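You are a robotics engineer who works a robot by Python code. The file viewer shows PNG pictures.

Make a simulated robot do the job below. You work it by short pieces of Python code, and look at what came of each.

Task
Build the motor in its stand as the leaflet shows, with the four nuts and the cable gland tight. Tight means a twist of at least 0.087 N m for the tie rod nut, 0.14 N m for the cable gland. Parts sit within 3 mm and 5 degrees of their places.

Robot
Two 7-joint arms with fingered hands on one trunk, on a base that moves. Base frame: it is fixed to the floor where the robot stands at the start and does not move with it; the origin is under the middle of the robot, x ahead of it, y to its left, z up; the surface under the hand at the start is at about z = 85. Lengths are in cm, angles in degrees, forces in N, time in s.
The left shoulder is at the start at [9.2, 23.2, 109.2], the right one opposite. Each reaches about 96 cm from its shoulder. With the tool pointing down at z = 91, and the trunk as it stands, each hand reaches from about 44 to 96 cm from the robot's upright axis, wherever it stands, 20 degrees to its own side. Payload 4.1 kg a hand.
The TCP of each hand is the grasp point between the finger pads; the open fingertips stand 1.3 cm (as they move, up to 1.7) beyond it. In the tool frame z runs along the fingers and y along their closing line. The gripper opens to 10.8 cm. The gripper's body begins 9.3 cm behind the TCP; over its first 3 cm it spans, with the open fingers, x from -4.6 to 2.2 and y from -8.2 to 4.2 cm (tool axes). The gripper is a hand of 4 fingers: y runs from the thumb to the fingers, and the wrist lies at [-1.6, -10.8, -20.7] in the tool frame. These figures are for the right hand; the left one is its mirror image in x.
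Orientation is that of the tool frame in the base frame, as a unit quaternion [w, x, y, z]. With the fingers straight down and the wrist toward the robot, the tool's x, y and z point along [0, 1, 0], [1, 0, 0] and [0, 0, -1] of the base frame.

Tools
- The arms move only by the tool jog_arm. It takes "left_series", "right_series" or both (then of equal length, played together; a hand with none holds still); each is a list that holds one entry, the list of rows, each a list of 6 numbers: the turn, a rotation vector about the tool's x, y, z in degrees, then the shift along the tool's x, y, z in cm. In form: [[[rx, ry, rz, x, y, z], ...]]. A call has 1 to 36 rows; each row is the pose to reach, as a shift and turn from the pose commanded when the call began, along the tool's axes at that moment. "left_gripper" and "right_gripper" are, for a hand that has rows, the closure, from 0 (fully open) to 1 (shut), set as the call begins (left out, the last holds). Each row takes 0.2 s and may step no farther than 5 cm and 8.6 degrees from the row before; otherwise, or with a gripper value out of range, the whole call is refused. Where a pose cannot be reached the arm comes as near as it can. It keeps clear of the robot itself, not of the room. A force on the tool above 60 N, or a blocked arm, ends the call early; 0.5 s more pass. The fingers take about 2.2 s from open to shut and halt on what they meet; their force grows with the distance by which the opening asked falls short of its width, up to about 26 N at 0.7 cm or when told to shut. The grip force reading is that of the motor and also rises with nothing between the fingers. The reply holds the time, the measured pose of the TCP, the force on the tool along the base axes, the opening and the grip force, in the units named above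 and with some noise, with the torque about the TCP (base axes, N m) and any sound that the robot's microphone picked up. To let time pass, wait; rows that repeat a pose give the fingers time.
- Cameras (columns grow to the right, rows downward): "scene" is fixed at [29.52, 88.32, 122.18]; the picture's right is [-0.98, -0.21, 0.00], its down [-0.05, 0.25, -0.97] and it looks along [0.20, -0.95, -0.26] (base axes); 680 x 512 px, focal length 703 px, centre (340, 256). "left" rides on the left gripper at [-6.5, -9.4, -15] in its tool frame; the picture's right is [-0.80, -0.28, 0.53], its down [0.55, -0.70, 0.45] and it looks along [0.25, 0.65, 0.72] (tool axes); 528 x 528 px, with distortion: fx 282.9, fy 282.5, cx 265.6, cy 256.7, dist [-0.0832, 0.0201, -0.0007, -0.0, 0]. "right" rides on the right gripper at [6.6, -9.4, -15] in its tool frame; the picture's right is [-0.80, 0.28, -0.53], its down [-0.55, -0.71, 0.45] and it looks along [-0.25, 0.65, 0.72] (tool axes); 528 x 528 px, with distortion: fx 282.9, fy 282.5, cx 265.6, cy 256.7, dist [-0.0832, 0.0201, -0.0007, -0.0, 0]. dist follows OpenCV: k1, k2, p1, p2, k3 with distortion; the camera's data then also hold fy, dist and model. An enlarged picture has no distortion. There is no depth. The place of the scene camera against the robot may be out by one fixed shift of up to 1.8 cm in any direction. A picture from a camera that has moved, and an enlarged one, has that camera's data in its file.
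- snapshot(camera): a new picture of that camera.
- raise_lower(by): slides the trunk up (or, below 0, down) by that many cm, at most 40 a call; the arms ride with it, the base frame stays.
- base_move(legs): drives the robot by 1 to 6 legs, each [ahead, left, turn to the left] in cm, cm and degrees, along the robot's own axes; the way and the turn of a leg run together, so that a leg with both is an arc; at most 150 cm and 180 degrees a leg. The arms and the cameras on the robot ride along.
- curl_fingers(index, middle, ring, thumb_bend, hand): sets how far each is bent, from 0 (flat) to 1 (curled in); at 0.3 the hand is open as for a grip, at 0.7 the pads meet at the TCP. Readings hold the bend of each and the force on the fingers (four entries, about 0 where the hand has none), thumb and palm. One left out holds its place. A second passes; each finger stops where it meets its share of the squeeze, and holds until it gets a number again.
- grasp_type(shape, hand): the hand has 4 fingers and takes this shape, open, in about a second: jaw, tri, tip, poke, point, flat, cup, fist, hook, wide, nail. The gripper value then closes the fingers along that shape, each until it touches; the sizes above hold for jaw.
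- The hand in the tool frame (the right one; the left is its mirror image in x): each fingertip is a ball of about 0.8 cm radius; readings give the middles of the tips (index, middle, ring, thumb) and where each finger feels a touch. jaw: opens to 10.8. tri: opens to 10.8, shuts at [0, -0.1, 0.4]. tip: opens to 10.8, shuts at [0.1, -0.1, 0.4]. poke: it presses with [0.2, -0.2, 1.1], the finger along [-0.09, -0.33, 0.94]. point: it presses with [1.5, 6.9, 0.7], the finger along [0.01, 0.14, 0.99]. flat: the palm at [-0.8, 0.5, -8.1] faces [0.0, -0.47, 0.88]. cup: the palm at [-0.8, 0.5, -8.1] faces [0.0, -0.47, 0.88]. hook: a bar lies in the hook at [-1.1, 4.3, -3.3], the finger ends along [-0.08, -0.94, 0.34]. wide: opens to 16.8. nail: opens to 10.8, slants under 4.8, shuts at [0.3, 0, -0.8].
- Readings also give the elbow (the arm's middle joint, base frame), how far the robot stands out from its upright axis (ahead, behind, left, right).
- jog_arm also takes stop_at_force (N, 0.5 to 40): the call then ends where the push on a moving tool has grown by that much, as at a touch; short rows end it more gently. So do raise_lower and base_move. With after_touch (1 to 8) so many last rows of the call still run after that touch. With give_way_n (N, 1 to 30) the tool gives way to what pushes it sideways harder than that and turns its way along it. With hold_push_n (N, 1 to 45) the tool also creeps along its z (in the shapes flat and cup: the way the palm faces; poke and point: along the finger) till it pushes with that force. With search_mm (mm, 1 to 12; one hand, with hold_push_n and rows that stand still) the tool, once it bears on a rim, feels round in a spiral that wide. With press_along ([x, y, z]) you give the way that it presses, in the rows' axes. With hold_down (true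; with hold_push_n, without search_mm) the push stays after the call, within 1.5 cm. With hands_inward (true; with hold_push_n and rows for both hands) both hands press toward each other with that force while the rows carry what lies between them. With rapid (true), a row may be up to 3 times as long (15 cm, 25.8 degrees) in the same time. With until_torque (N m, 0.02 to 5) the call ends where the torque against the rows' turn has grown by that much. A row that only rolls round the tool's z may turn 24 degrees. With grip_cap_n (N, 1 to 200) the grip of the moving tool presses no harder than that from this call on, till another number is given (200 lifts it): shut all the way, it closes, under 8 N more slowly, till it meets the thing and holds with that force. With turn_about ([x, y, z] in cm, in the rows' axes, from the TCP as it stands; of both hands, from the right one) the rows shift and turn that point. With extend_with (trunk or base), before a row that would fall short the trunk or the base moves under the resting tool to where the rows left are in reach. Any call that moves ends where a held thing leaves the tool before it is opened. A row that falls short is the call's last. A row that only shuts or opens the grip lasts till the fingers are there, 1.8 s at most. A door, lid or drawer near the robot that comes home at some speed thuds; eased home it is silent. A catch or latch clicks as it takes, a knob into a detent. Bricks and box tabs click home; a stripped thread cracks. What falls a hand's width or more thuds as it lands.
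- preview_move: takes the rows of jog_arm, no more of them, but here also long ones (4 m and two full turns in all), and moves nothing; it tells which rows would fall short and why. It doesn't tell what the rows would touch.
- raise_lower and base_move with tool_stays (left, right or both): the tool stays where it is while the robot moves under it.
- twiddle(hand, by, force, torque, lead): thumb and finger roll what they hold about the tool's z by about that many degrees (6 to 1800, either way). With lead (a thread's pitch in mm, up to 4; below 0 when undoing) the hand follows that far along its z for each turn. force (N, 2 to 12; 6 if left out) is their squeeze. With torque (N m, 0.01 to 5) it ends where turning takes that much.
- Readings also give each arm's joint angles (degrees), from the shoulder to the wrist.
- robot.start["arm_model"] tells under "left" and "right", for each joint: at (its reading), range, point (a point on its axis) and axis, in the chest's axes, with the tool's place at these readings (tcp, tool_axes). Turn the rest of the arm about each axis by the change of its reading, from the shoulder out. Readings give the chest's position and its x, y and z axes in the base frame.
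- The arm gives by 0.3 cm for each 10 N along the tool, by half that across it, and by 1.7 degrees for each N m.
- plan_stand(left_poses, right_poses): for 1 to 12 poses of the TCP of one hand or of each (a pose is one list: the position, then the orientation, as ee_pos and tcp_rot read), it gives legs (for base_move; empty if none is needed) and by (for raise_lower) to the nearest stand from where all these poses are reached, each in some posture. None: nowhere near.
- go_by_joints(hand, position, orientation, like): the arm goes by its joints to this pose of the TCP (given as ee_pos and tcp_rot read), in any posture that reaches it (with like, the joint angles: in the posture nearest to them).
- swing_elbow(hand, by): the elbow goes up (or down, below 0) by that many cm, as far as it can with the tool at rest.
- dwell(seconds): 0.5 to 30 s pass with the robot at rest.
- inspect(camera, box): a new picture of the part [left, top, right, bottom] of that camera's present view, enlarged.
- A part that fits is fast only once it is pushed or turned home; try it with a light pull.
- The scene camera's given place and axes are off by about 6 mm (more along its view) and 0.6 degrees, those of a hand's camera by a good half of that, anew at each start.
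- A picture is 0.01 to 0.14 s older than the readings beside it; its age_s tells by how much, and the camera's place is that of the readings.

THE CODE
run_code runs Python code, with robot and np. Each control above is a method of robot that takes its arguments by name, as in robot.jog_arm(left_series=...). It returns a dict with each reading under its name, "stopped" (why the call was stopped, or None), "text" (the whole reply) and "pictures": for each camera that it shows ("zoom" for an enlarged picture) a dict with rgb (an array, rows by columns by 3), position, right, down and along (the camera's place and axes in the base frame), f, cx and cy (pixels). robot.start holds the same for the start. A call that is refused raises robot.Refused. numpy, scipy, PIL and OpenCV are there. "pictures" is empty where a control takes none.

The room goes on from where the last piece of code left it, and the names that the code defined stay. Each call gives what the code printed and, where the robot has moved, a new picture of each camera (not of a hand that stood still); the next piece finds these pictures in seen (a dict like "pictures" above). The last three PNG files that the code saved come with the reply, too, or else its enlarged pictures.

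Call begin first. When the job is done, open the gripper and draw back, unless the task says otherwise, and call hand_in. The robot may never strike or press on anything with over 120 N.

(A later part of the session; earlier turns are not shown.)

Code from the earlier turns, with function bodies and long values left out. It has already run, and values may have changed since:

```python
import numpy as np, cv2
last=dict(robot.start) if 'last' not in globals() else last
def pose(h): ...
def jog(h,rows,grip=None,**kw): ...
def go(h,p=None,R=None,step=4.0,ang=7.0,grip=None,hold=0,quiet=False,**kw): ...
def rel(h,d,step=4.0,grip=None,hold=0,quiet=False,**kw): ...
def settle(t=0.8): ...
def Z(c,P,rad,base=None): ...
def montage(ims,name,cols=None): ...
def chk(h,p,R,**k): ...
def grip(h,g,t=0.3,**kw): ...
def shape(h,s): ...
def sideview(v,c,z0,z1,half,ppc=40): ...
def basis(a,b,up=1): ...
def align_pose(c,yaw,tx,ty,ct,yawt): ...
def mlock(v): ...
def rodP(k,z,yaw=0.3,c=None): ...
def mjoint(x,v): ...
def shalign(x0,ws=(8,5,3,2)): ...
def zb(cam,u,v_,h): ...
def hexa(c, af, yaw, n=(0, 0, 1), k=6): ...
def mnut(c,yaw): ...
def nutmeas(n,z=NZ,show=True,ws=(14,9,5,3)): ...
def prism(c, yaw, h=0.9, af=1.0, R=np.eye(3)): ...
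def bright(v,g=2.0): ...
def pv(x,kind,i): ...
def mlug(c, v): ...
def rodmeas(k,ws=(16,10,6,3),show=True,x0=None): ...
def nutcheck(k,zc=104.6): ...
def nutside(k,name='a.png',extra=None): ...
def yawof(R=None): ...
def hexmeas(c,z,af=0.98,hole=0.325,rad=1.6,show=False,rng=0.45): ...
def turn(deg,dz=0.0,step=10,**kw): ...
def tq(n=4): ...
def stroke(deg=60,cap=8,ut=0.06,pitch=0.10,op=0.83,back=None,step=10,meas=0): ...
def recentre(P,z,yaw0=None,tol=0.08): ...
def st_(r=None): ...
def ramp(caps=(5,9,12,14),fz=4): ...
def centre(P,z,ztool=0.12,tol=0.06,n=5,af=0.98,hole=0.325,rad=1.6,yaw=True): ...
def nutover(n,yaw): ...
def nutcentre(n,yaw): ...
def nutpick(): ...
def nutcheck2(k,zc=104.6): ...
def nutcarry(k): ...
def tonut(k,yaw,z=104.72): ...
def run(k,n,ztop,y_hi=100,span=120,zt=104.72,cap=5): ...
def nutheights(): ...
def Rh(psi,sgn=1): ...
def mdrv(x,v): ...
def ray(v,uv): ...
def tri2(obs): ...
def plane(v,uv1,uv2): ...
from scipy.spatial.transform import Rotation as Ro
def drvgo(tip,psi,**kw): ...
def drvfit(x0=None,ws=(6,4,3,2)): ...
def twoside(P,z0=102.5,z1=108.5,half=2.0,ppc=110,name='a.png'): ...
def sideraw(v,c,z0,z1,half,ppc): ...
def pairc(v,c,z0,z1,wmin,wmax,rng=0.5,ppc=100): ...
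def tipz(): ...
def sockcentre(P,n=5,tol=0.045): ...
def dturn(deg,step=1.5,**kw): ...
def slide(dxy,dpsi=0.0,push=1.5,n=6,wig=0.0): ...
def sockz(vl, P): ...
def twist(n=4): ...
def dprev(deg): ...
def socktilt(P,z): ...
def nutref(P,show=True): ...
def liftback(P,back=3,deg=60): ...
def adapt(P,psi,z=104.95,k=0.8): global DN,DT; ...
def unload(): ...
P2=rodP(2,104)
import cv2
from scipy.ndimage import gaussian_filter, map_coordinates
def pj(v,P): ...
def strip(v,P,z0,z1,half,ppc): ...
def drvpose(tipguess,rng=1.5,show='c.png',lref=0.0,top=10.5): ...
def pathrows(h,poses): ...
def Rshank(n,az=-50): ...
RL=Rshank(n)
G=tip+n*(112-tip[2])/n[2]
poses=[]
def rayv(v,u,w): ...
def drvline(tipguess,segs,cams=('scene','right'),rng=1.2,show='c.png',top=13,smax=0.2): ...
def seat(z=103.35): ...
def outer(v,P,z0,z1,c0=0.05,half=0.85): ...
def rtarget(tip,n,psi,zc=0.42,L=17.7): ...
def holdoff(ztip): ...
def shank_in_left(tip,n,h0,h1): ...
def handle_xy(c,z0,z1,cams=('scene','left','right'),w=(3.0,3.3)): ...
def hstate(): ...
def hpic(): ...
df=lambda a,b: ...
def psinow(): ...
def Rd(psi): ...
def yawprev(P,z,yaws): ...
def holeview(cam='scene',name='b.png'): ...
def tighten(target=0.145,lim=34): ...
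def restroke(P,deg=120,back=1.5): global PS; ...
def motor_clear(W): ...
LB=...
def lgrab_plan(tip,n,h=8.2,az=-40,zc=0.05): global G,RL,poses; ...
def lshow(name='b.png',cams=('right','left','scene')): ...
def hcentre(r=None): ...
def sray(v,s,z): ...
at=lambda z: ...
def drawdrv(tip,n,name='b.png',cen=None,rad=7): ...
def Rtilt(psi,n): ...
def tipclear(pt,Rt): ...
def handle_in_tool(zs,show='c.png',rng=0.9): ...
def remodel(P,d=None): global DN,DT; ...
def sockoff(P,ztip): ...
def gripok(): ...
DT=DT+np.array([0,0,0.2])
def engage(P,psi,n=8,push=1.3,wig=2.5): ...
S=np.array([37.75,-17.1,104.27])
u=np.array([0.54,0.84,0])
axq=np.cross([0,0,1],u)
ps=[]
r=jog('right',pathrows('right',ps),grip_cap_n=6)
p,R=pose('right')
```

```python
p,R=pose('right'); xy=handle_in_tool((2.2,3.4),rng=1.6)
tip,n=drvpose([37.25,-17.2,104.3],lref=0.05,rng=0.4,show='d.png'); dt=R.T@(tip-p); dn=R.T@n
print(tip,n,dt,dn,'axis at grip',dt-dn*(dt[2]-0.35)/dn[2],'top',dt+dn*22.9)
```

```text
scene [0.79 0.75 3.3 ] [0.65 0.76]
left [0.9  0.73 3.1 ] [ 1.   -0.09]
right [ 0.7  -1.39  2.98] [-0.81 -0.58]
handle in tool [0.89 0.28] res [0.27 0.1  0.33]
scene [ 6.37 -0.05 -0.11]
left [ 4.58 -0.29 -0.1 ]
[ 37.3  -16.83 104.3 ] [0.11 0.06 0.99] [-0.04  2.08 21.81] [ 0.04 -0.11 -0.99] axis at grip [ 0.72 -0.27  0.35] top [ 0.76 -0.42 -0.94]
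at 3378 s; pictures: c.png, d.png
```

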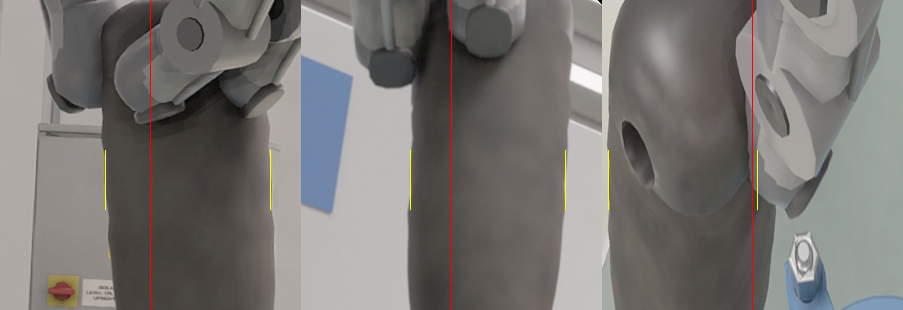

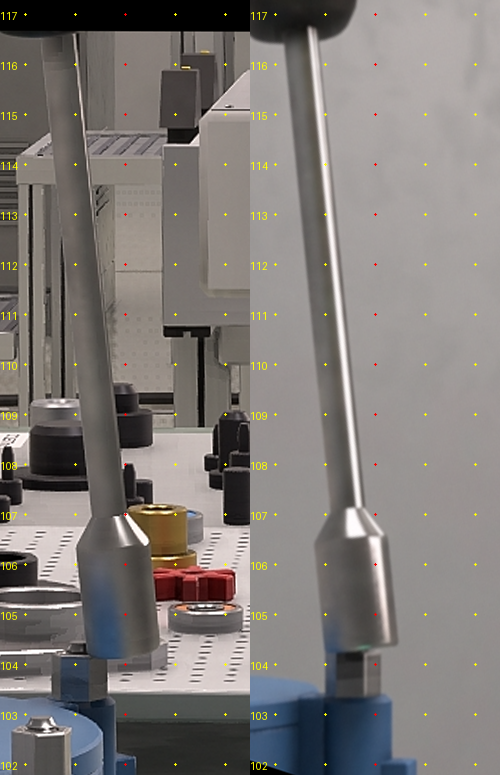

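```python
import inspect
for k in ['left','right','scene']:
    pass
print({k:last[k] for k in last if k not in ('pictures','text')})
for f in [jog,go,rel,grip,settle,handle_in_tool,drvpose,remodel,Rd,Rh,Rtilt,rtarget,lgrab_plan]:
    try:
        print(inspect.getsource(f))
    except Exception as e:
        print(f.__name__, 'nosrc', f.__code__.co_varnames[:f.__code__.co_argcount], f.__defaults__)
from PIL import Image
ims=[robot.snapshot(camera=c)['pictures'][c]['rgb'] for c in ['scene','left','right']]
for c,i in zip(['scene','left','right'],ims):
    Image.fromarray(i).save(f'now_{c}.png')
```

```text
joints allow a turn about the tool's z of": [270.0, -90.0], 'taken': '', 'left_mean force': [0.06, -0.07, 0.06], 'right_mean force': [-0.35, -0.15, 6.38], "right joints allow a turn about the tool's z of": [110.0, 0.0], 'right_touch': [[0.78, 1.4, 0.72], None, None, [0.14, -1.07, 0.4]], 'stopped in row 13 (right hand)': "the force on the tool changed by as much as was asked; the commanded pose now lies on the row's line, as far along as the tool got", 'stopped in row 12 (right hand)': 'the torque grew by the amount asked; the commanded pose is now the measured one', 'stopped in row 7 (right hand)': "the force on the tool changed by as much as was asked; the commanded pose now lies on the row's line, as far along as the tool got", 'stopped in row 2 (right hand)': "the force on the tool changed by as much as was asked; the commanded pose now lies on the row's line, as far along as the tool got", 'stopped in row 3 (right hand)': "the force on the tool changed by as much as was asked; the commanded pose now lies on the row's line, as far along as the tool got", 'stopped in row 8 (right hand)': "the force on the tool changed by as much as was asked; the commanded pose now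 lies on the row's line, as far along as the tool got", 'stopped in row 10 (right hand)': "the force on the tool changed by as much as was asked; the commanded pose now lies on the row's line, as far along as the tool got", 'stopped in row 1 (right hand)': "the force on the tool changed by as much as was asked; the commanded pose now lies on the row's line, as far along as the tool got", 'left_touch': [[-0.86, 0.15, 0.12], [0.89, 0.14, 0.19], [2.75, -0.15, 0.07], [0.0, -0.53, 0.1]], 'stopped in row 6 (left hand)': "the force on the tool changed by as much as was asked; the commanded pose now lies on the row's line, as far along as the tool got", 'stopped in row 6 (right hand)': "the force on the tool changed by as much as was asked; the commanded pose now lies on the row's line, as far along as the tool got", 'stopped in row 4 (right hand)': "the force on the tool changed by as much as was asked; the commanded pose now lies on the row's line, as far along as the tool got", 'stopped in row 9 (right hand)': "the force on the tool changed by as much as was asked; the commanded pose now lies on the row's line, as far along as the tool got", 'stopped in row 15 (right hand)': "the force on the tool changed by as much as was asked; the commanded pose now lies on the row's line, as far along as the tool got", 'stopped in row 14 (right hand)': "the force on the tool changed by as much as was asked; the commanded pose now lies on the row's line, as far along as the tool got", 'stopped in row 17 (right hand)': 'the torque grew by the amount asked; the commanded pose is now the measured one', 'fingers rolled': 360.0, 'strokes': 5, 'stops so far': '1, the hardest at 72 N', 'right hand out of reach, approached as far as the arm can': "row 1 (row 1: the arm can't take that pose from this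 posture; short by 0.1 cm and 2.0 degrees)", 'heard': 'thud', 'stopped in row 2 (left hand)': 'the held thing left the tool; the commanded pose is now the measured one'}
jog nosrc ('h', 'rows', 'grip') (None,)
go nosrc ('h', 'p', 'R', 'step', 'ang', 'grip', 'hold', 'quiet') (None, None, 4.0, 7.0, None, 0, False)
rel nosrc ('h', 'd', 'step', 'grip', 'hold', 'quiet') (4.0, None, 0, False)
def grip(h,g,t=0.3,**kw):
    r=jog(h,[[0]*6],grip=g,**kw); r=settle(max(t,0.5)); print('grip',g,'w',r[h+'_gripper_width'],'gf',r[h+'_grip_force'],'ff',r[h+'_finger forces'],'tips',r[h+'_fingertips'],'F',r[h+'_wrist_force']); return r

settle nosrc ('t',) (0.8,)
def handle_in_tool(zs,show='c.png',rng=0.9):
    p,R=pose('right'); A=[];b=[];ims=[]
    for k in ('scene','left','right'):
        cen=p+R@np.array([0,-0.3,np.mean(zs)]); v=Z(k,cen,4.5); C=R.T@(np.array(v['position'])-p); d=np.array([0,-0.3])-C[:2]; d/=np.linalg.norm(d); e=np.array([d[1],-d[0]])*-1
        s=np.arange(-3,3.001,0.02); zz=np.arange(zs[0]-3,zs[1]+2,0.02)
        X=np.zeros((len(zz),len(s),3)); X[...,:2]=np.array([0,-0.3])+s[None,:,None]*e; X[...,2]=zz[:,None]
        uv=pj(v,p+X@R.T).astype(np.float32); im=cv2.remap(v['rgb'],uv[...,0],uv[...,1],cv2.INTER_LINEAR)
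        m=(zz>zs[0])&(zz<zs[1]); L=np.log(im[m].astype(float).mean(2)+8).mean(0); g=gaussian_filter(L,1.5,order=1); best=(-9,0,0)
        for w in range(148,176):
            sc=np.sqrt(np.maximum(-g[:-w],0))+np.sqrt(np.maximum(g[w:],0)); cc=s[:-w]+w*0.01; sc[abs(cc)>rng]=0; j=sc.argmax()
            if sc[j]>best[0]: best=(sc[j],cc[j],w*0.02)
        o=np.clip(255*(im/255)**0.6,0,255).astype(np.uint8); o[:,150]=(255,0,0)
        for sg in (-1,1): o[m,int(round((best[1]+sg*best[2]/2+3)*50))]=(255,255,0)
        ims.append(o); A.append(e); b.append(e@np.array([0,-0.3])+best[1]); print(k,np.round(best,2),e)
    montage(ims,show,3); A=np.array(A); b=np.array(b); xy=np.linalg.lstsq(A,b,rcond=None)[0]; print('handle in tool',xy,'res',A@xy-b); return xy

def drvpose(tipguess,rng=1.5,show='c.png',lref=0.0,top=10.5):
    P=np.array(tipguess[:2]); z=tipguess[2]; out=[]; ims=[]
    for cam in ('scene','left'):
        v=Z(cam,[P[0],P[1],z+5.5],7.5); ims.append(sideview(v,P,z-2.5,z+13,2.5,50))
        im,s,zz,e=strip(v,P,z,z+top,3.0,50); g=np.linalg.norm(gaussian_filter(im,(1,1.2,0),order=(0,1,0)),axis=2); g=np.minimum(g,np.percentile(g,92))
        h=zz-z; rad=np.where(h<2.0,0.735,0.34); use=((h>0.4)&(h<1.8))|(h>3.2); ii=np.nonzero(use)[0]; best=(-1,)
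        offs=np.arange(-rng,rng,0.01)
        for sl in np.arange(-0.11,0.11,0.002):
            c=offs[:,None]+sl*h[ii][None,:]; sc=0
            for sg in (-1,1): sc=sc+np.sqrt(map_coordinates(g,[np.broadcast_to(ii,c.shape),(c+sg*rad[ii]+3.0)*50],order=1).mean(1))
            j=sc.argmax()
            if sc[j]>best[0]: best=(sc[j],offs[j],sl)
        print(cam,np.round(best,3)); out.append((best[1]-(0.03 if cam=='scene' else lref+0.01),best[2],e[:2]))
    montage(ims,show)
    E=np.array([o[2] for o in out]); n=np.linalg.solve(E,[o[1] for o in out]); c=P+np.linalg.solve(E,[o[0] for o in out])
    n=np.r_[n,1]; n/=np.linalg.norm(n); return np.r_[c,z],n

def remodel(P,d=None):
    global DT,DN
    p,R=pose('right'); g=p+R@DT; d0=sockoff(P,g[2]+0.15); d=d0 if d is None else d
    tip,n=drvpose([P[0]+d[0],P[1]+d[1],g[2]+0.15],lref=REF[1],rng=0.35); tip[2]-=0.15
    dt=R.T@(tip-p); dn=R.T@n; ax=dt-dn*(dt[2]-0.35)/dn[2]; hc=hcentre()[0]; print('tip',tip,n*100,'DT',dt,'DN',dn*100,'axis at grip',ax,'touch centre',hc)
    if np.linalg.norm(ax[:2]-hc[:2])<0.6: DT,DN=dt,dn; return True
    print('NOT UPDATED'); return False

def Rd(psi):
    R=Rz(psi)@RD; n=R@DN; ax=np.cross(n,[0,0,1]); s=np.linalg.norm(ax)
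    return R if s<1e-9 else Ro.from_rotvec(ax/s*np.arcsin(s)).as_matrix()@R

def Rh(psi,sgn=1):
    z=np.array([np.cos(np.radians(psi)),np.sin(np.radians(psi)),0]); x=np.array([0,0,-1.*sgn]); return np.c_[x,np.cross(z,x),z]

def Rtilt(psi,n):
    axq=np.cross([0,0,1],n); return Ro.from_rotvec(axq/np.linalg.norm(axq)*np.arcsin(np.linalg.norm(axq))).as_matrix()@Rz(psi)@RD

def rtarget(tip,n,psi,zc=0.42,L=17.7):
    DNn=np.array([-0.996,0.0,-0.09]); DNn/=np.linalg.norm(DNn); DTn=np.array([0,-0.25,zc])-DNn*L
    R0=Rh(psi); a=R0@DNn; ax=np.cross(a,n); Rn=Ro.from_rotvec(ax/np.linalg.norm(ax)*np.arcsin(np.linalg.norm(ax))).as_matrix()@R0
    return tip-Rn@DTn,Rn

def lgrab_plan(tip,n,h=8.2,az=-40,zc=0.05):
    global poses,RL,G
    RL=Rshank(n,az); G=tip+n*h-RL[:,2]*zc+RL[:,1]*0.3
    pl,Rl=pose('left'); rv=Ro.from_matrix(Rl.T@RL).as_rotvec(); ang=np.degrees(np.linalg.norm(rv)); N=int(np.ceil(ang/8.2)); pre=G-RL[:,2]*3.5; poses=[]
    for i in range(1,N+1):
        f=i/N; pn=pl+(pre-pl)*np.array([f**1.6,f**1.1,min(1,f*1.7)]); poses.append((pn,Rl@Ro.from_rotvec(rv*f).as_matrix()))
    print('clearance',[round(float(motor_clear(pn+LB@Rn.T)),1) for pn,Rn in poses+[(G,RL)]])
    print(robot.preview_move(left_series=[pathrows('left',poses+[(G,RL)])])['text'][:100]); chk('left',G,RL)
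at 3378 s; pictures: now_scene.png, now_left.png, now_right.png
```

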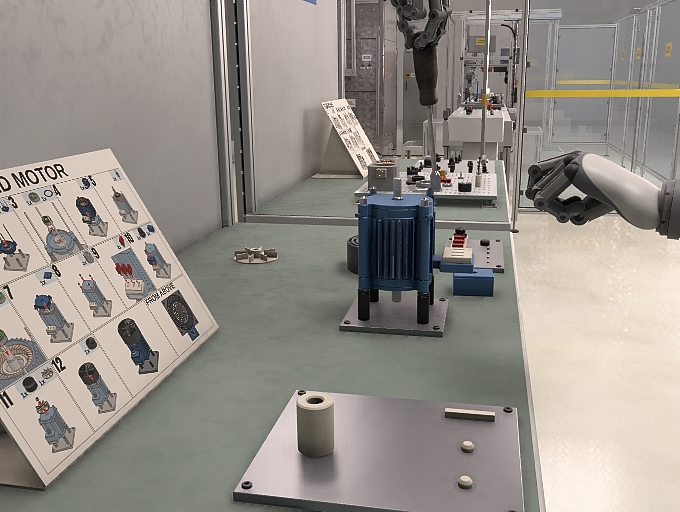

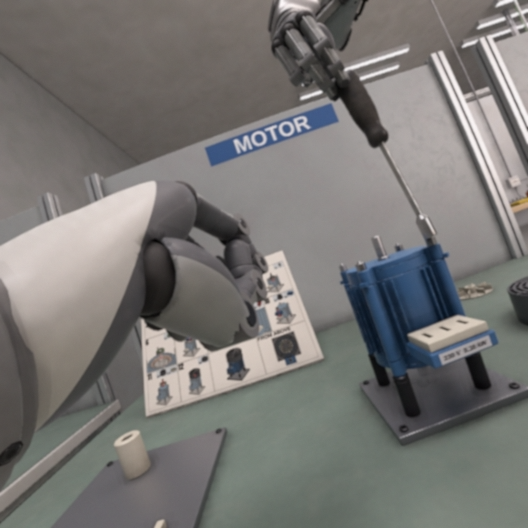

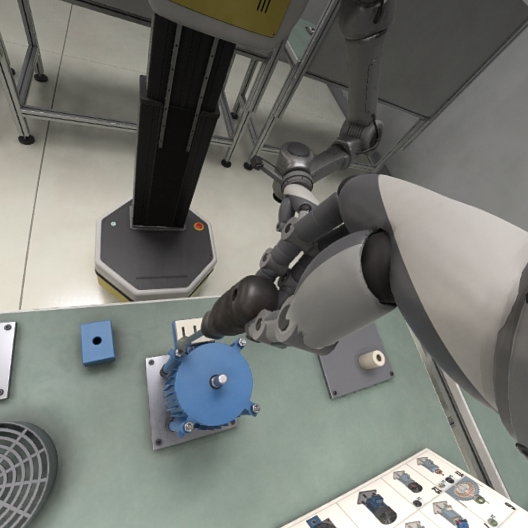

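```python
for k in last:
    if (k.startswith('right_') or k.startswith('left_')) : print(k,last[k])
p,R=pose('right')
ims=[]
for c in ['scene','left','right']:
    v=Z(c,p+R@np.array([0,0,0]),6); ims.append(v['rgb'])
montage(ims,'a.png',3)
ims=[]
for c in ['scene','left','right']:
    v=Z(c,[37.8,-17.1,104.5],2.5); ims.append(v['rgb'])
montage(ims,'b.png',3)
```

```text
left_ee_pos [24.55, 2.34, 104.28]
left_tcp_rot [0.428, 0.662, 0.582, 0.2]
left_wrist_force [0.1, 0.2, -0.3]
left_torque [-0.01, 0.0, 0.0]
left_gripper_width 0.0
left_grip_force 0.1
left_shape fist
left_bend [0.78, 1.0, 1.0, 1.0]
left_finger forces [0.0, 0.0, 0.1, 0.0, 0.0, 0.1]
left_fingertips [[-0.71, 0.57, -2.19], [0.98, -0.82, -6.19], [2.74, -1.02, -6.71], [-0.93, 2.44, -3.53]]
left_joint angles [6.2, 40.5, -56.2, 114.5, -73.3, -47.2, 115.4]
left_elbow [-14.47, 39.08, 107.54]
right_ee_pos [39.76, -14.81, 125.98]
right_tcp_rot [-0.05, -0.467, 0.881, -0.057]
right_wrist_force [0.1, 0.7, 3.0]
right_torque [-0.02, 0.02, -0.02]
right_gripper_width 0.74
right_grip_force 4.5
right_shape tri
right_bend [0.64, 0.7, 0.95, 0.67]
right_finger forces [2.9, 0.1, 0.1, 0.1, 1.5, 0.0]
right_fingertips [[0.92, 1.58, 0.46], [-1.0, 0.68, 0.43], [-2.73, -0.77, -5.99], [-0.01, -1.57, 0.42]]
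right_joint angles [100.5, 23.8, -112.2, 28.8, -26.9, 109.2, 58.5]
right_elbow [19.56, -30.96, 146.15]
left_mean force [0.06, -0.07, 0.06]
right_mean force [-0.35, -0.15, 6.38]
right_touch [[0.78, 1.4, 0.72], None, None, [0.14, -1.07, 0.4]]
left_touch [[-0.86, 0.15, 0.12], [0.89, 0.14, 0.19], [2.75, -0.15, 0.07], [0.0, -0.53, 0.1]]
at 3378 s; pictures: a.png, b.png
```

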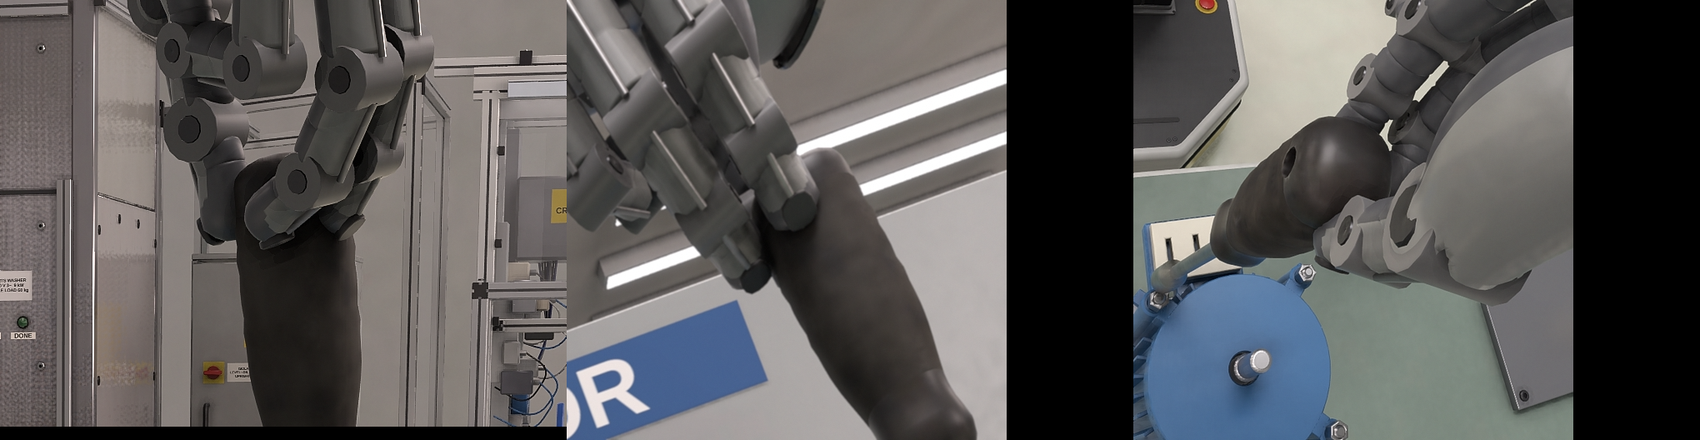

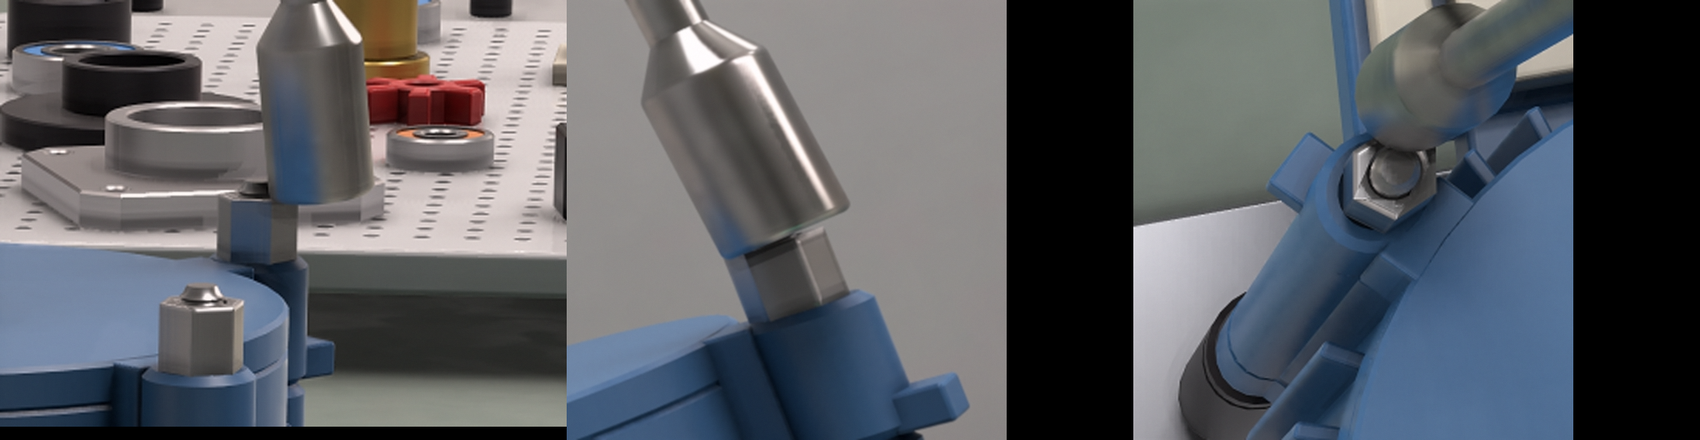

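```python
def xsec(v,tip,n,h0,h1,wmin,wmax,rng=0.8,dark=False,ppc=50):
    c=tip+n*(h0+h1)/2; d=c-np.array(v['position']); e=np.cross(d,n); e/=np.linalg.norm(e)
    half=wmax/2+rng+0.3; s=np.arange(-half,half+1e-6,1/ppc); hh=np.arange(h0,h1,0.04)
    X=tip+hh[:,None,None]*n+s[None,:,None]*e; uv=pj(v,X).astype(np.float32)
    im=cv2.remap(v['rgb'].astype(np.float32),uv[...,0],uv[...,1],cv2.INTER_LINEAR)
    if dark:
        g=gaussian_filter(np.log(im.mean(2)+8).mean(0),1.5,order=1); gl=np.sqrt(np.maximum(-g,0)); gr=np.sqrt(np.maximum(g,0))
    else:
        g=np.linalg.norm(gaussian_filter(im,(1,1.2,0),order=(0,1,0)),axis=2); g=np.minimum(g,np.percentile(g,95)).mean(0); gl=gr=np.sqrt(g)
    best=(-9,0,0)
    for w in range(int(wmin*ppc),int(wmax*ppc)+1):
        sc=gl[:-w]+gr[w:]; cc=s[:-w]+w/2/ppc; sc[abs(cc)>rng]=0; j=sc.argmax()
        if sc[j]>best[0]: best=(sc[j],cc[j],w/ppc)
    return best[1],best[2],e
def axview(v,tip,n,h0=-1.5,h1=25,half=3,ppc=30):
    c=tip+n*(h0+h1)/2; d=c-np.array(v['position']); e=np.cross(d,n); e/=np.linalg.norm(e)
    s=np.arange(-half,half,1/ppc); hh=np.arange(h1,h0,-1/ppc)
    uv=pj(v,tip+hh[:,None,None]*n+s[None,:,None]*e).astype(np.float32); im=cv2.remap(v['rgb'],uv[...,0],uv[...,1],cv2.INTER_LINEAR)
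    im=np.clip(255*(im/255.)**0.7,0,255).astype(np.uint8)
    for h_ in range(0,int(h1)):
        cv2.circle(im,(int(half*ppc),int((h1-h_)*ppc)),2 if h_%5==0 else 1,(255,0,0),-1)
    return im
def axfit(tip,n,cams=('scene','left'),secs=((0.4,1.7,1.42,1.56,False),(17,19.5,3.0,3.3,True)),rng=0.8,name='c.png'):
    tip=np.array(tip,float); n=np.array(n,float)/np.linalg.norm(n); pts=[]
    for (h0,h1,w0,w1,dk) in secs:
        c=tip+n*(h0+h1)/2; A=[n];b=[0]
        for cam in cams:
            v=Z(cam,c,3.5); o,w,e=xsec(v,tip,n,h0,h1,w0,w1,rng,dk); A.append(e); b.append(o); print(cam,'h',h0,'off %.2f w %.2f'%(o,w),end=' | ')
        pts.append(((h0+h1)/2,c+np.linalg.lstsq(np.array(A),np.array(b),rcond=None)[0])); print()
    n=pts[-1][1]-pts[0][1]; n/=np.linalg.norm(n); tip=pts[0][1]-n*pts[0][0]
    if name: montage([axview(Z(cam,tip+n*11.5,13),tip,n) for cam in cams],name,len(cams))
    print('tip',tip,'n',n); return tip,n
tip_,n_=axfit([37.3,-17.0,104.3],[0.11,0.07,0.99])
tip_,n_=axfit(tip_,n_,rng=0.3)
p,R=pose('right'); print('axis in right tool',R.T@(tip_+n_*21.7-p))
```

```text
scene h 0.4 off 0.06 w 1.48 | left h 0.4 off -0.05 w 1.50 | 
scene h 17 off 0.21 w 3.28 | left h 17 off 0.23 w 3.04 | 
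tip [ 37.24 -16.89 104.3 ] n [0.1  0.06 0.99]
scene h 0.4 off 0.00 w 1.48 | left h 0.4 off 0.00 w 1.48 | 
scene h 17 off 0.01 w 3.28 | left h 17 off 0.01 w 3.04 | 
tip [ 37.24 -16.89 104.3 ] n [0.1  0.06 0.99]
axis in right tool [ 0.87 -0.23  0.27]
at 3378 s; pictures: c.png
```

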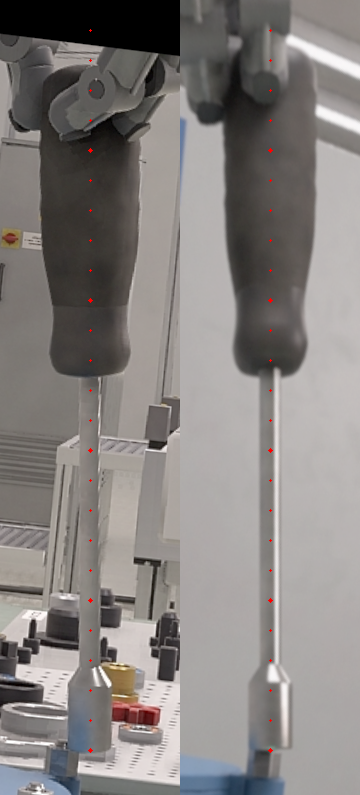

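```python
lgrab_plan(tip_,n_,h=18.0,az=-60,zc=0.05)
print(G,RL,len(poses))
for az in (40,20,0,-20,-40,-60,-80,-100,-120):
    print(az,end=' '); chk('left',np.array([38.1,-17.1,121.5]),Rh(az))
print(np.round(LB,1)[:36:3])
```

```text
clearance [13.4, 13.9, 14.1, 14.3, 14.6, 15.5, 15.5, 14.6, 13.4, 12.1, 11.2, 11.3]
every row is in reach
left fingertips at the last pose, as now bent (base frame): [[38.6, -13.8, 122
chk [ 39.31 -15.7  122.14] q [ 23.   0. -35. 106. -23. -44. 128.] e0.00 m23 minz 116.2 elbow [ -3.  14. 103.]
[ 39.31 -15.7  122.14] [[-0.1   0.86  0.5 ]
 [-0.06  0.5  -0.87]
 [-0.99 -0.12 -0.  ]] 11
40 chk [ 38.1 -17.1 121.5] q [  50.  -23.  -38.   45.  -77. -115.  172.] e7.50 m0 minz 116.4 elbow [  4.  -4. 115.]
20 chk [ 38.1 -17.1 121.5] q [  50.  -23.  -43.   49.  -69. -115.  172.] e2.25 m0 minz 116.4 elbow [  4.  -4. 115.]
0 chk [ 38.1 -17.1 121.5] q [  40.  -17.  -47.   65.  -72. -100.  170.] e0.00 m2 minz 116.4 elbow [  2.   0. 111.]
-20 chk [ 38.1 -17.1 121.5] q [ 32.  -9. -49.  84. -68. -81. 162.] e0.00 m10 minz 116.4 elbow [ -0.   6. 106.]
-40 chk [ 38.1 -17.1 121.5] q [ 23.  -5. -43.  96. -58. -56. 150.] e0.00 m18 minz 116.4 elbow [ -4.  10. 104.]
-60 chk [ 38.1 -17.1 121.5] q [ 21.  -1. -37. 103. -31. -38. 128.] e0.00 m22 minz 116.4 elbow [ -4.  13. 103.]
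-80 chk [ 38.1 -17.1 121.5] q [ 26.  10. -35. 107.  10. -30. 104.] e0.00 m33 minz 116.4 elbow [ -1.  19. 105.]
-100 chk [ 38.1 -17.1 121.5] q [ 39.  26. -42. 103.  61. -20.  78.] e0.00 m41 minz 116.4 elbow [  7.  28. 112.]
-120 chk [ 38.1 -17.1 121.5] q [ 76.  38. -99.  83.  49.  37. 121.] e0.00 m48 minz 116.4 elbow [ 17.  29. 134.]
[[ -2.5  -8.2 -12.3]
 [ -2.5  -2.   -9.3]
 [  4.6  -8.2 -12.3]
 [  4.6  -2.   -9.3]
 [ -1.8   3.   -6. ]
 [ -1.8   6.   -6. ]
 [  3.7   3.   -6. ]
 [  3.7   6.   -6. ]
 [ -1.   -2.5  -6. ]
 [ -1.   -6.   -6. ]
 [  1.2  -2.5  -6. ]
 [  1.2  -6.   -6. ]]
at 3378 s; pictures: scene
```

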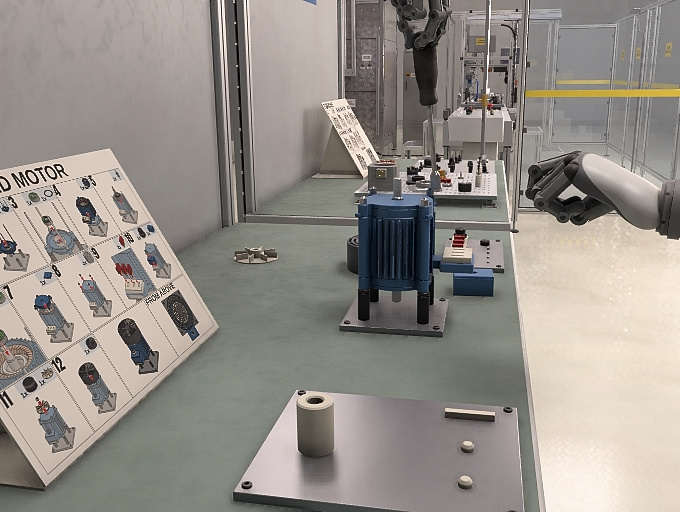

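```python
shape('left','jaw')
r=jog('left',pathrows('left',poses),grip=0.3,grip_cap_n=14)
print(r['stopped'],r['left_ee_pos'],r['left_gripper_width'],r['left_fingertips'],r['right_finger forces'],r['right_fingertips'],r['right_wrist_force'],r.get('sound'))
def in_tool(h,P): 
    p,R=pose(h); return R.T@(np.array(P)-p)
tip_,n_=axfit(tip_,n_,rng=0.5,secs=((0.4,1.7,1.42,1.56,False),(12.9,13.7,2.5,2.8,True)))
print('handle in left tool',in_tool('left',tip_+n_*18))
lshow()
```

```text
None [37.76, -13.0, 121.91] 7.58 [[-0.89, 4.65, 0.44], [0.98, 4.5, 0.37], [2.83, 4.68, -0.03], [0.52, -4.54, 0.33]] [5.3, 0.1, 0.1, 0.1, 5.0, 0.1] [[0.99, 1.8, 0.36], [-1.04, 0.54, 0.22], [-2.75, -0.42, -7.11], [0.1, -1.16, 0.32]] [0.2, 0.9, 4.3] None
scene h 0.4 off 0.02 w 1.48 | left h 0.4 off -0.11 w 1.42 | 
scene h 12.9 off -0.14 w 2.80 | left h 12.9 off -0.03 w 2.74 | 
tip [ 37.19 -16.72 104.29] n [0.12 0.04 0.99]
handle in left tool [-0.23 -0.22  3.4 ]
at 3382 s; pictures: scene, left, c.png, b.png
```

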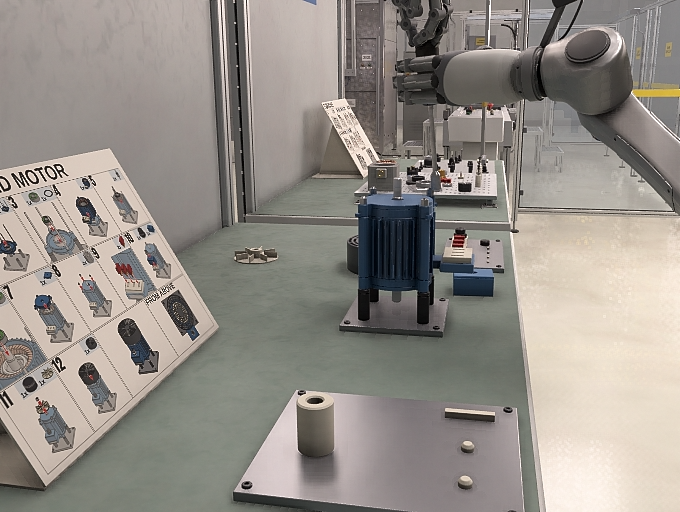

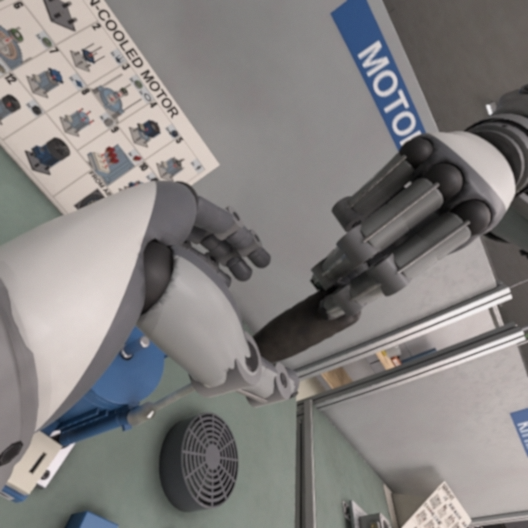

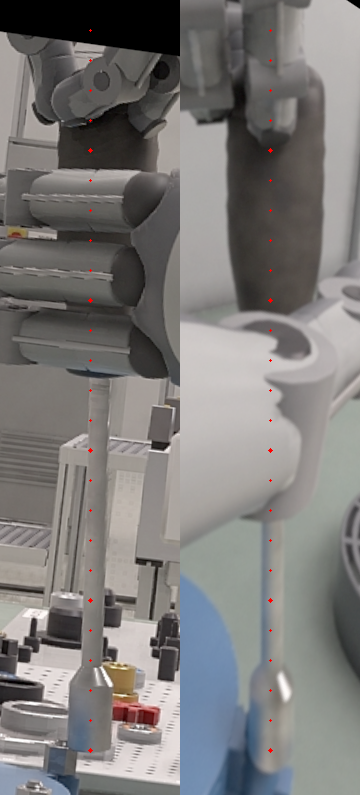

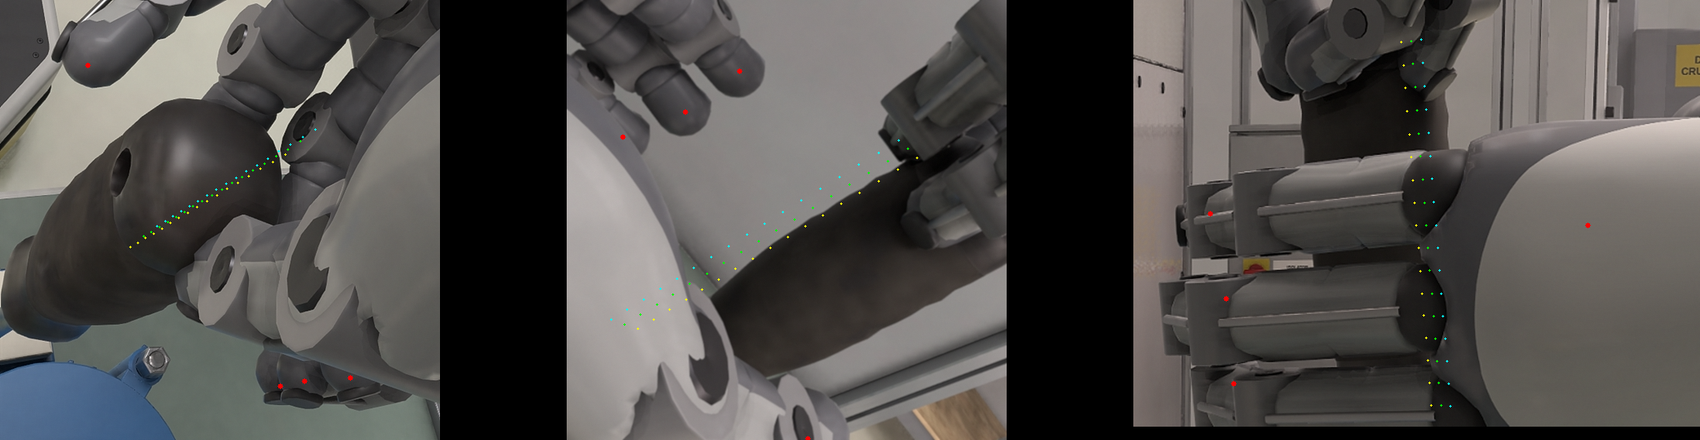

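```python
t0=np.array([37.24,-16.89,104.3]); n0=np.array([0.085,0.06,0.994]); n0/=np.linalg.norm(n0)
for cam,secs in (('scene',[(0.4,1.7,1.42,1.56,False),(4,6,0.62,0.74,False),(10,12,0.62,0.74,False),(19.4,20.2,3.0,3.35,True)]),('left',[(0.4,1.7,1.42,1.56,False),(4,6,0.62,0.74,False),(16,17,2.9,3.3,True),(17.5,19.5,2.9,3.3,True)]),('right',[(16,18,2.9,3.35,True),(18,20,2.9,3.35,True)])):
    for (h0,h1,w0,w1,dk) in secs:
        v=Z(cam,t0+n0*(h0+h1)/2,3.5); o,w,e=xsec(v,t0,n0,h0,h1,w0,w1,0.6,dk); print(cam,h0,round(o,2),w,e)
montage([axview(Z(cam,t0+n0*11.5,13),t0,n0) for cam in ('scene','left')],'c.png',2)
print(in_tool('left',t0+n0*18))
```

```text
scene 0.4 0.02 1.48 [-0.99 -0.09  0.09]
scene 4 0.02 0.7 [-0.99 -0.09  0.09]
scene 10 -0.02 0.66 [-0.99 -0.09  0.09]
scene 19.4 0.04 3.3 [-0.99 -0.09  0.09]
left 0.4 -0.07 1.5 [-0.55 -0.83  0.1 ]
left 4 -0.06 0.66 [-0.55 -0.83  0.1 ]
left 16 0.07 2.96 [-0.55 -0.83  0.1 ]
left 17.5 0.07 3.16 [-0.55 -0.83  0.1 ]
right 16 -0.31 3.24 [ 0.9   0.41 -0.1 ]
right 18 -0.31 3.32 [ 0.9   0.41 -0.1 ]
[-0.24 -0.56  2.94]
at 3382 s; pictures: c.png
```

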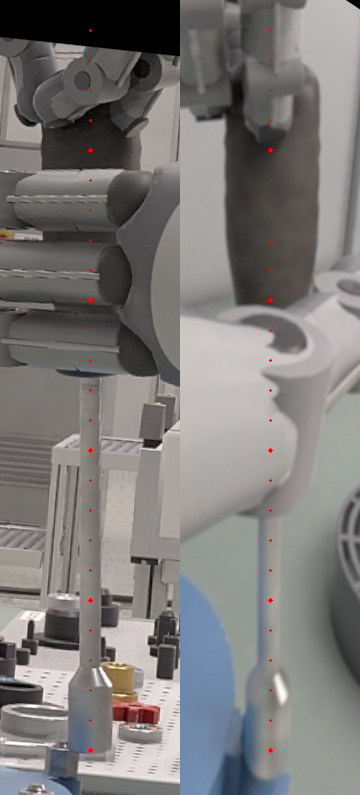

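```python
tip_=np.array([37.24,-16.87,104.3]); n_=np.array([0.083,0.054,0.995]); n_/=np.linalg.norm(n_)
RL=Rshank(n_,-60); G=tip_+n_*18.0-RL[:,2]*0.05+RL[:,1]*0.15
pl,Rl=pose('left')
r=jog('left',pathrows('left',[(pl+(G-pl)*0.5,RL),(G,RL),(G,RL)]),grip=0.5)
print(r['stopped'],r['left_ee_pos'],G,r['left_gripper_width'],r['left_finger forces'],r['right_finger forces'],r['right_fingertips'])
r=jog('left',[[0]*6],grip=1.0,grip_cap_n=14)
print(r['stopped'],r['left_ee_pos'],r['left_gripper_width'],r['left_finger forces'],r['left_fingertips'],r.get('left_touch'),r['left_wrist_force'],r['right_finger forces'],r['right_fingertips'],r['right_wrist_force'])
lshow()
```

```text
None [38.92, -15.75, 122.03] [ 38.84 -15.78 122.2 ] 5.31 [0.0, 0.0, 0.0, 0.0, 0.0, 0.0] [4.9, 0.0, 0.1, 0.1, 4.6, 0.0] [[0.99, 1.8, 0.36], [-1.04, 0.54, 0.22], [-2.75, -0.42, -7.11], [0.1, -1.16, 0.32]]
None [38.96, -15.77, 121.98] 2.78 [7.2, 3.9, 2.4, 0.0, 12.2, 0.0] [[-0.88, 1.93, 0.36], [0.98, 1.98, 0.43], [2.65, 1.51, 0.12], [0.19, -2.49, 0.36]] [[-0.87, 1.41, 0.27], [0.92, 1.22, 0.33], [2.62, 1.11, 0.04], [0.07, -1.92, 0.08]] [1.7, 0.1, 0.0] [5.4, 0.0, 0.1, 0.1, 4.4, 0.0] [[0.98, 1.81, 0.49], [-1.04, 0.54, 0.22], [-2.75, -0.42, -7.11], [0.1, -1.16, 0.32]] [-0.8, 1.1, 4.3]
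at 3385 s; pictures: scene, left, b.png
```

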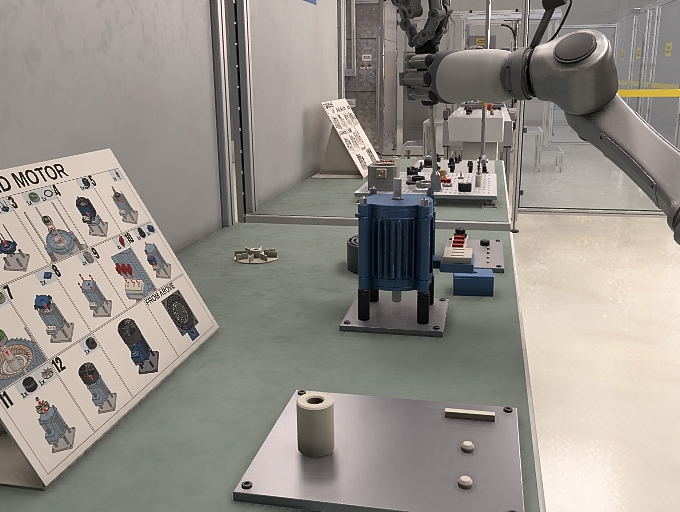

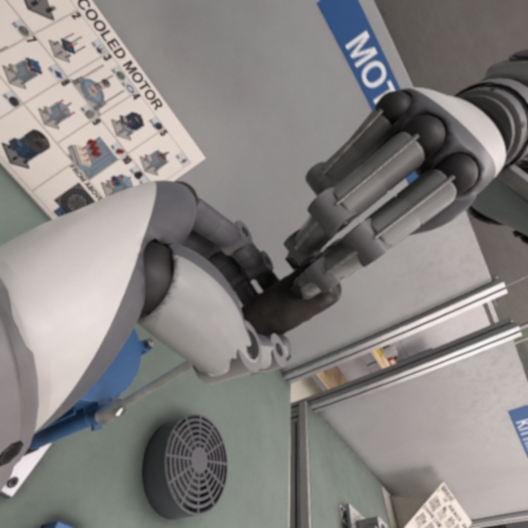

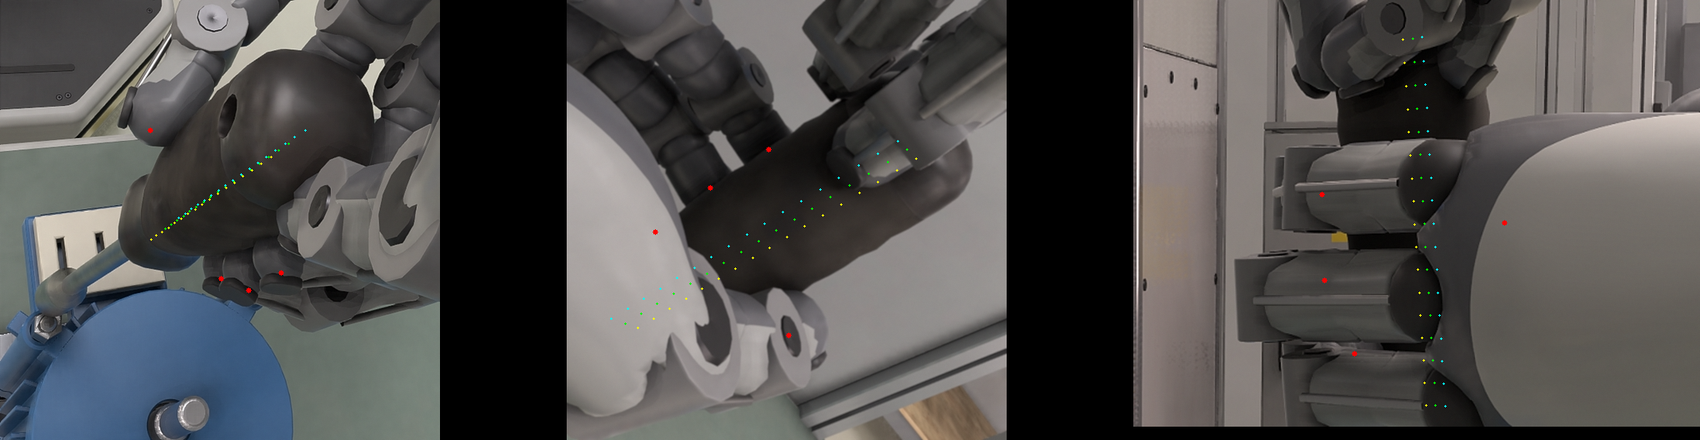

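```python
r=jog('right',[[0]*6,[0]*6,[0]*6,[0,0,0,0,0,-1.5],[0,0,0,0,0,-4],[0,0,0,0,0,-6]],grip=0.5)
print(r['stopped'],r['left_finger forces'],r['left_fingertips'],r.get('left_touch'),r['left_wrist_force'],r['right_finger forces'],r['right_ee_pos'])
r=rel('left',[0,0,0.8],step=0.4)
print(r['stopped'],r['left_finger forces'],r['left_fingertips'],r.get('left_touch'),r['left_wrist_force'],r['left_torque'])
tip_,n_=axfit(tip_+[0,0,0.8],n_,rng=0.6,secs=((0.4,1.7,1.42,1.56,False),(19.9,21.2,2.9,3.35,True)))
print('in left tool',in_tool('left',tip_),in_tool('left',tip_+18*n_))
ims=[Z('right',[38.1,-17.1,104.3],1.8)['rgb'],Z('right',tip_+n_*21,3)['rgb'],Z('left',[38.1,-17.1,104.3],1.8)['rgb'],Z('scene',[38.1,-17.1,104.3],1.8)['rgb']]
montage(ims,'a.png',4)
```

```text
None [7.3, 3.3, 2.1, 0.0, 12.4, 0.0] [[-0.88, 1.93, 0.36], [1.01, 1.81, 0.46], [2.66, 1.61, 0.05], [0.19, -2.49, 0.36]] [[-0.89, 1.34, 0.25], [0.85, 1.3, 0.3], [2.59, 1.09, -0.07], [0.1, -1.99, 0.1]] [-0.5, 0.6, -0.4] [0.1, 0.0, 0.1, 0.0, 0.1, 0.0] [40.1, -14.11, 132.13]
left p [ 38.76 -15.58 123.16] z [ 0.5  -0.86 -0.  ] y [ 0.86  0.5  -0.1 ] F [-0.2, 0.1, -0.8] T [0.0, -0.03, 0.01] w 2.64 gf 13.6 ff [7.3, 3.4, 2.3, 0.1, 12.3, 0.0] stop: None
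None [7.3, 3.4, 2.3, 0.1, 12.3, 0.0] [[-0.88, 1.93, 0.36], [1.01, 1.81, 0.46], [2.66, 1.61, 0.05], [0.19, -2.49, 0.36]] [[-0.95, 1.42, 0.36], [0.89, 1.32, 0.34], [2.64, 1.11, 0.09], [0.09, -2.04, 0.07]] [-0.2, 0.1, -0.8] [0.0, -0.03, 0.01]
scene h 0.4 off 0.11 w 1.46 | left h 0.4 off 0.01 w 1.50 | 
scene h 19.9 off 0.06 w 3.34 | left h 19.9 off 0.03 w 3.12 | 
tip [ 37.12 -16.82 105.11] n [0.09 0.05 0.99]
in left tool [18.17 -0.29  0.25] [ 0.17 -0.22  0.22]
at 3390 s; pictures: scene, right, left, c.png, a.png
```

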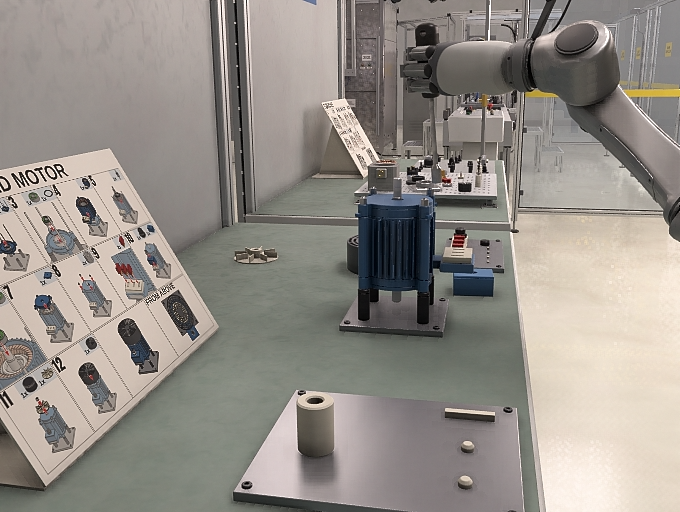

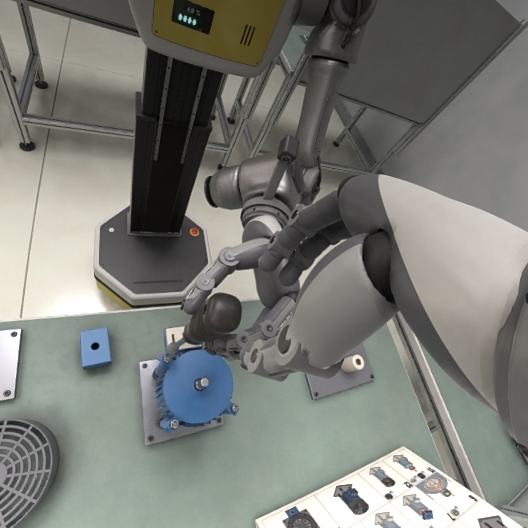

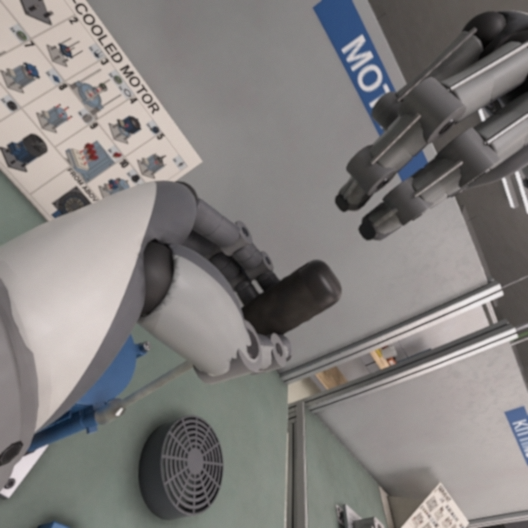

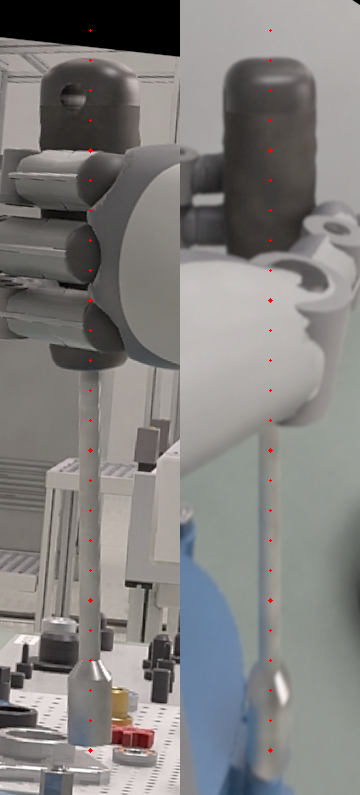

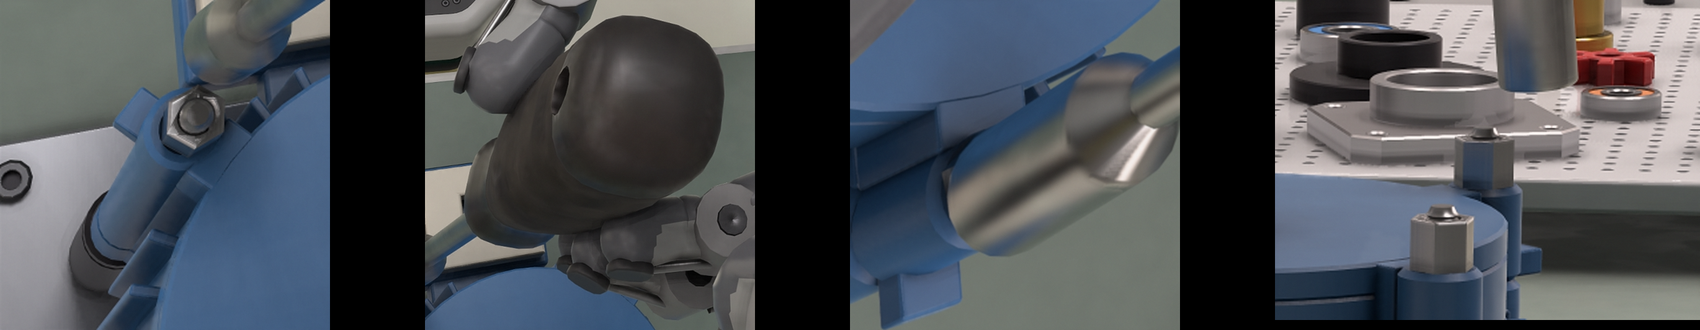

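```python
tip_=tip_+n_*0.22
x,t,Rc=hexmeas([38.1,-17.1],104.25,rng=0.4); im1=hexmeas.im
x3,t,Rc=hexmeas([46.84,-17.07],104.25,rng=0.4); im3=hexmeas.im
v=Z('scene',tip_+n_*21.5,3.0); a=axview(v,tip_,n_,19.5,23.5,2,150)
v2=Z('scene',[38.1,-17.1,104],1.5); b=sideview(v2,[38.13,-17.12],102.8,105,1.2,250)
print('near az',np.degrees(np.arctan2(v['position'][1]+15.6,v['position'][0]-39)))
montage([np.array(im1),np.array(im3),a,b],'a.png',4)
```

```text
hex [ 37.89 -17.1   24.  ] score 5.98 in tool [-0.03  1.42 27.95] yaw 146.0
hex [ 46.63 -17.07  30.  ] score 6.17 in tool [-4.94 -5.8  27.65] yaw 146.0
near az 95.36898681934017
at 3390 s; pictures: a.png
```

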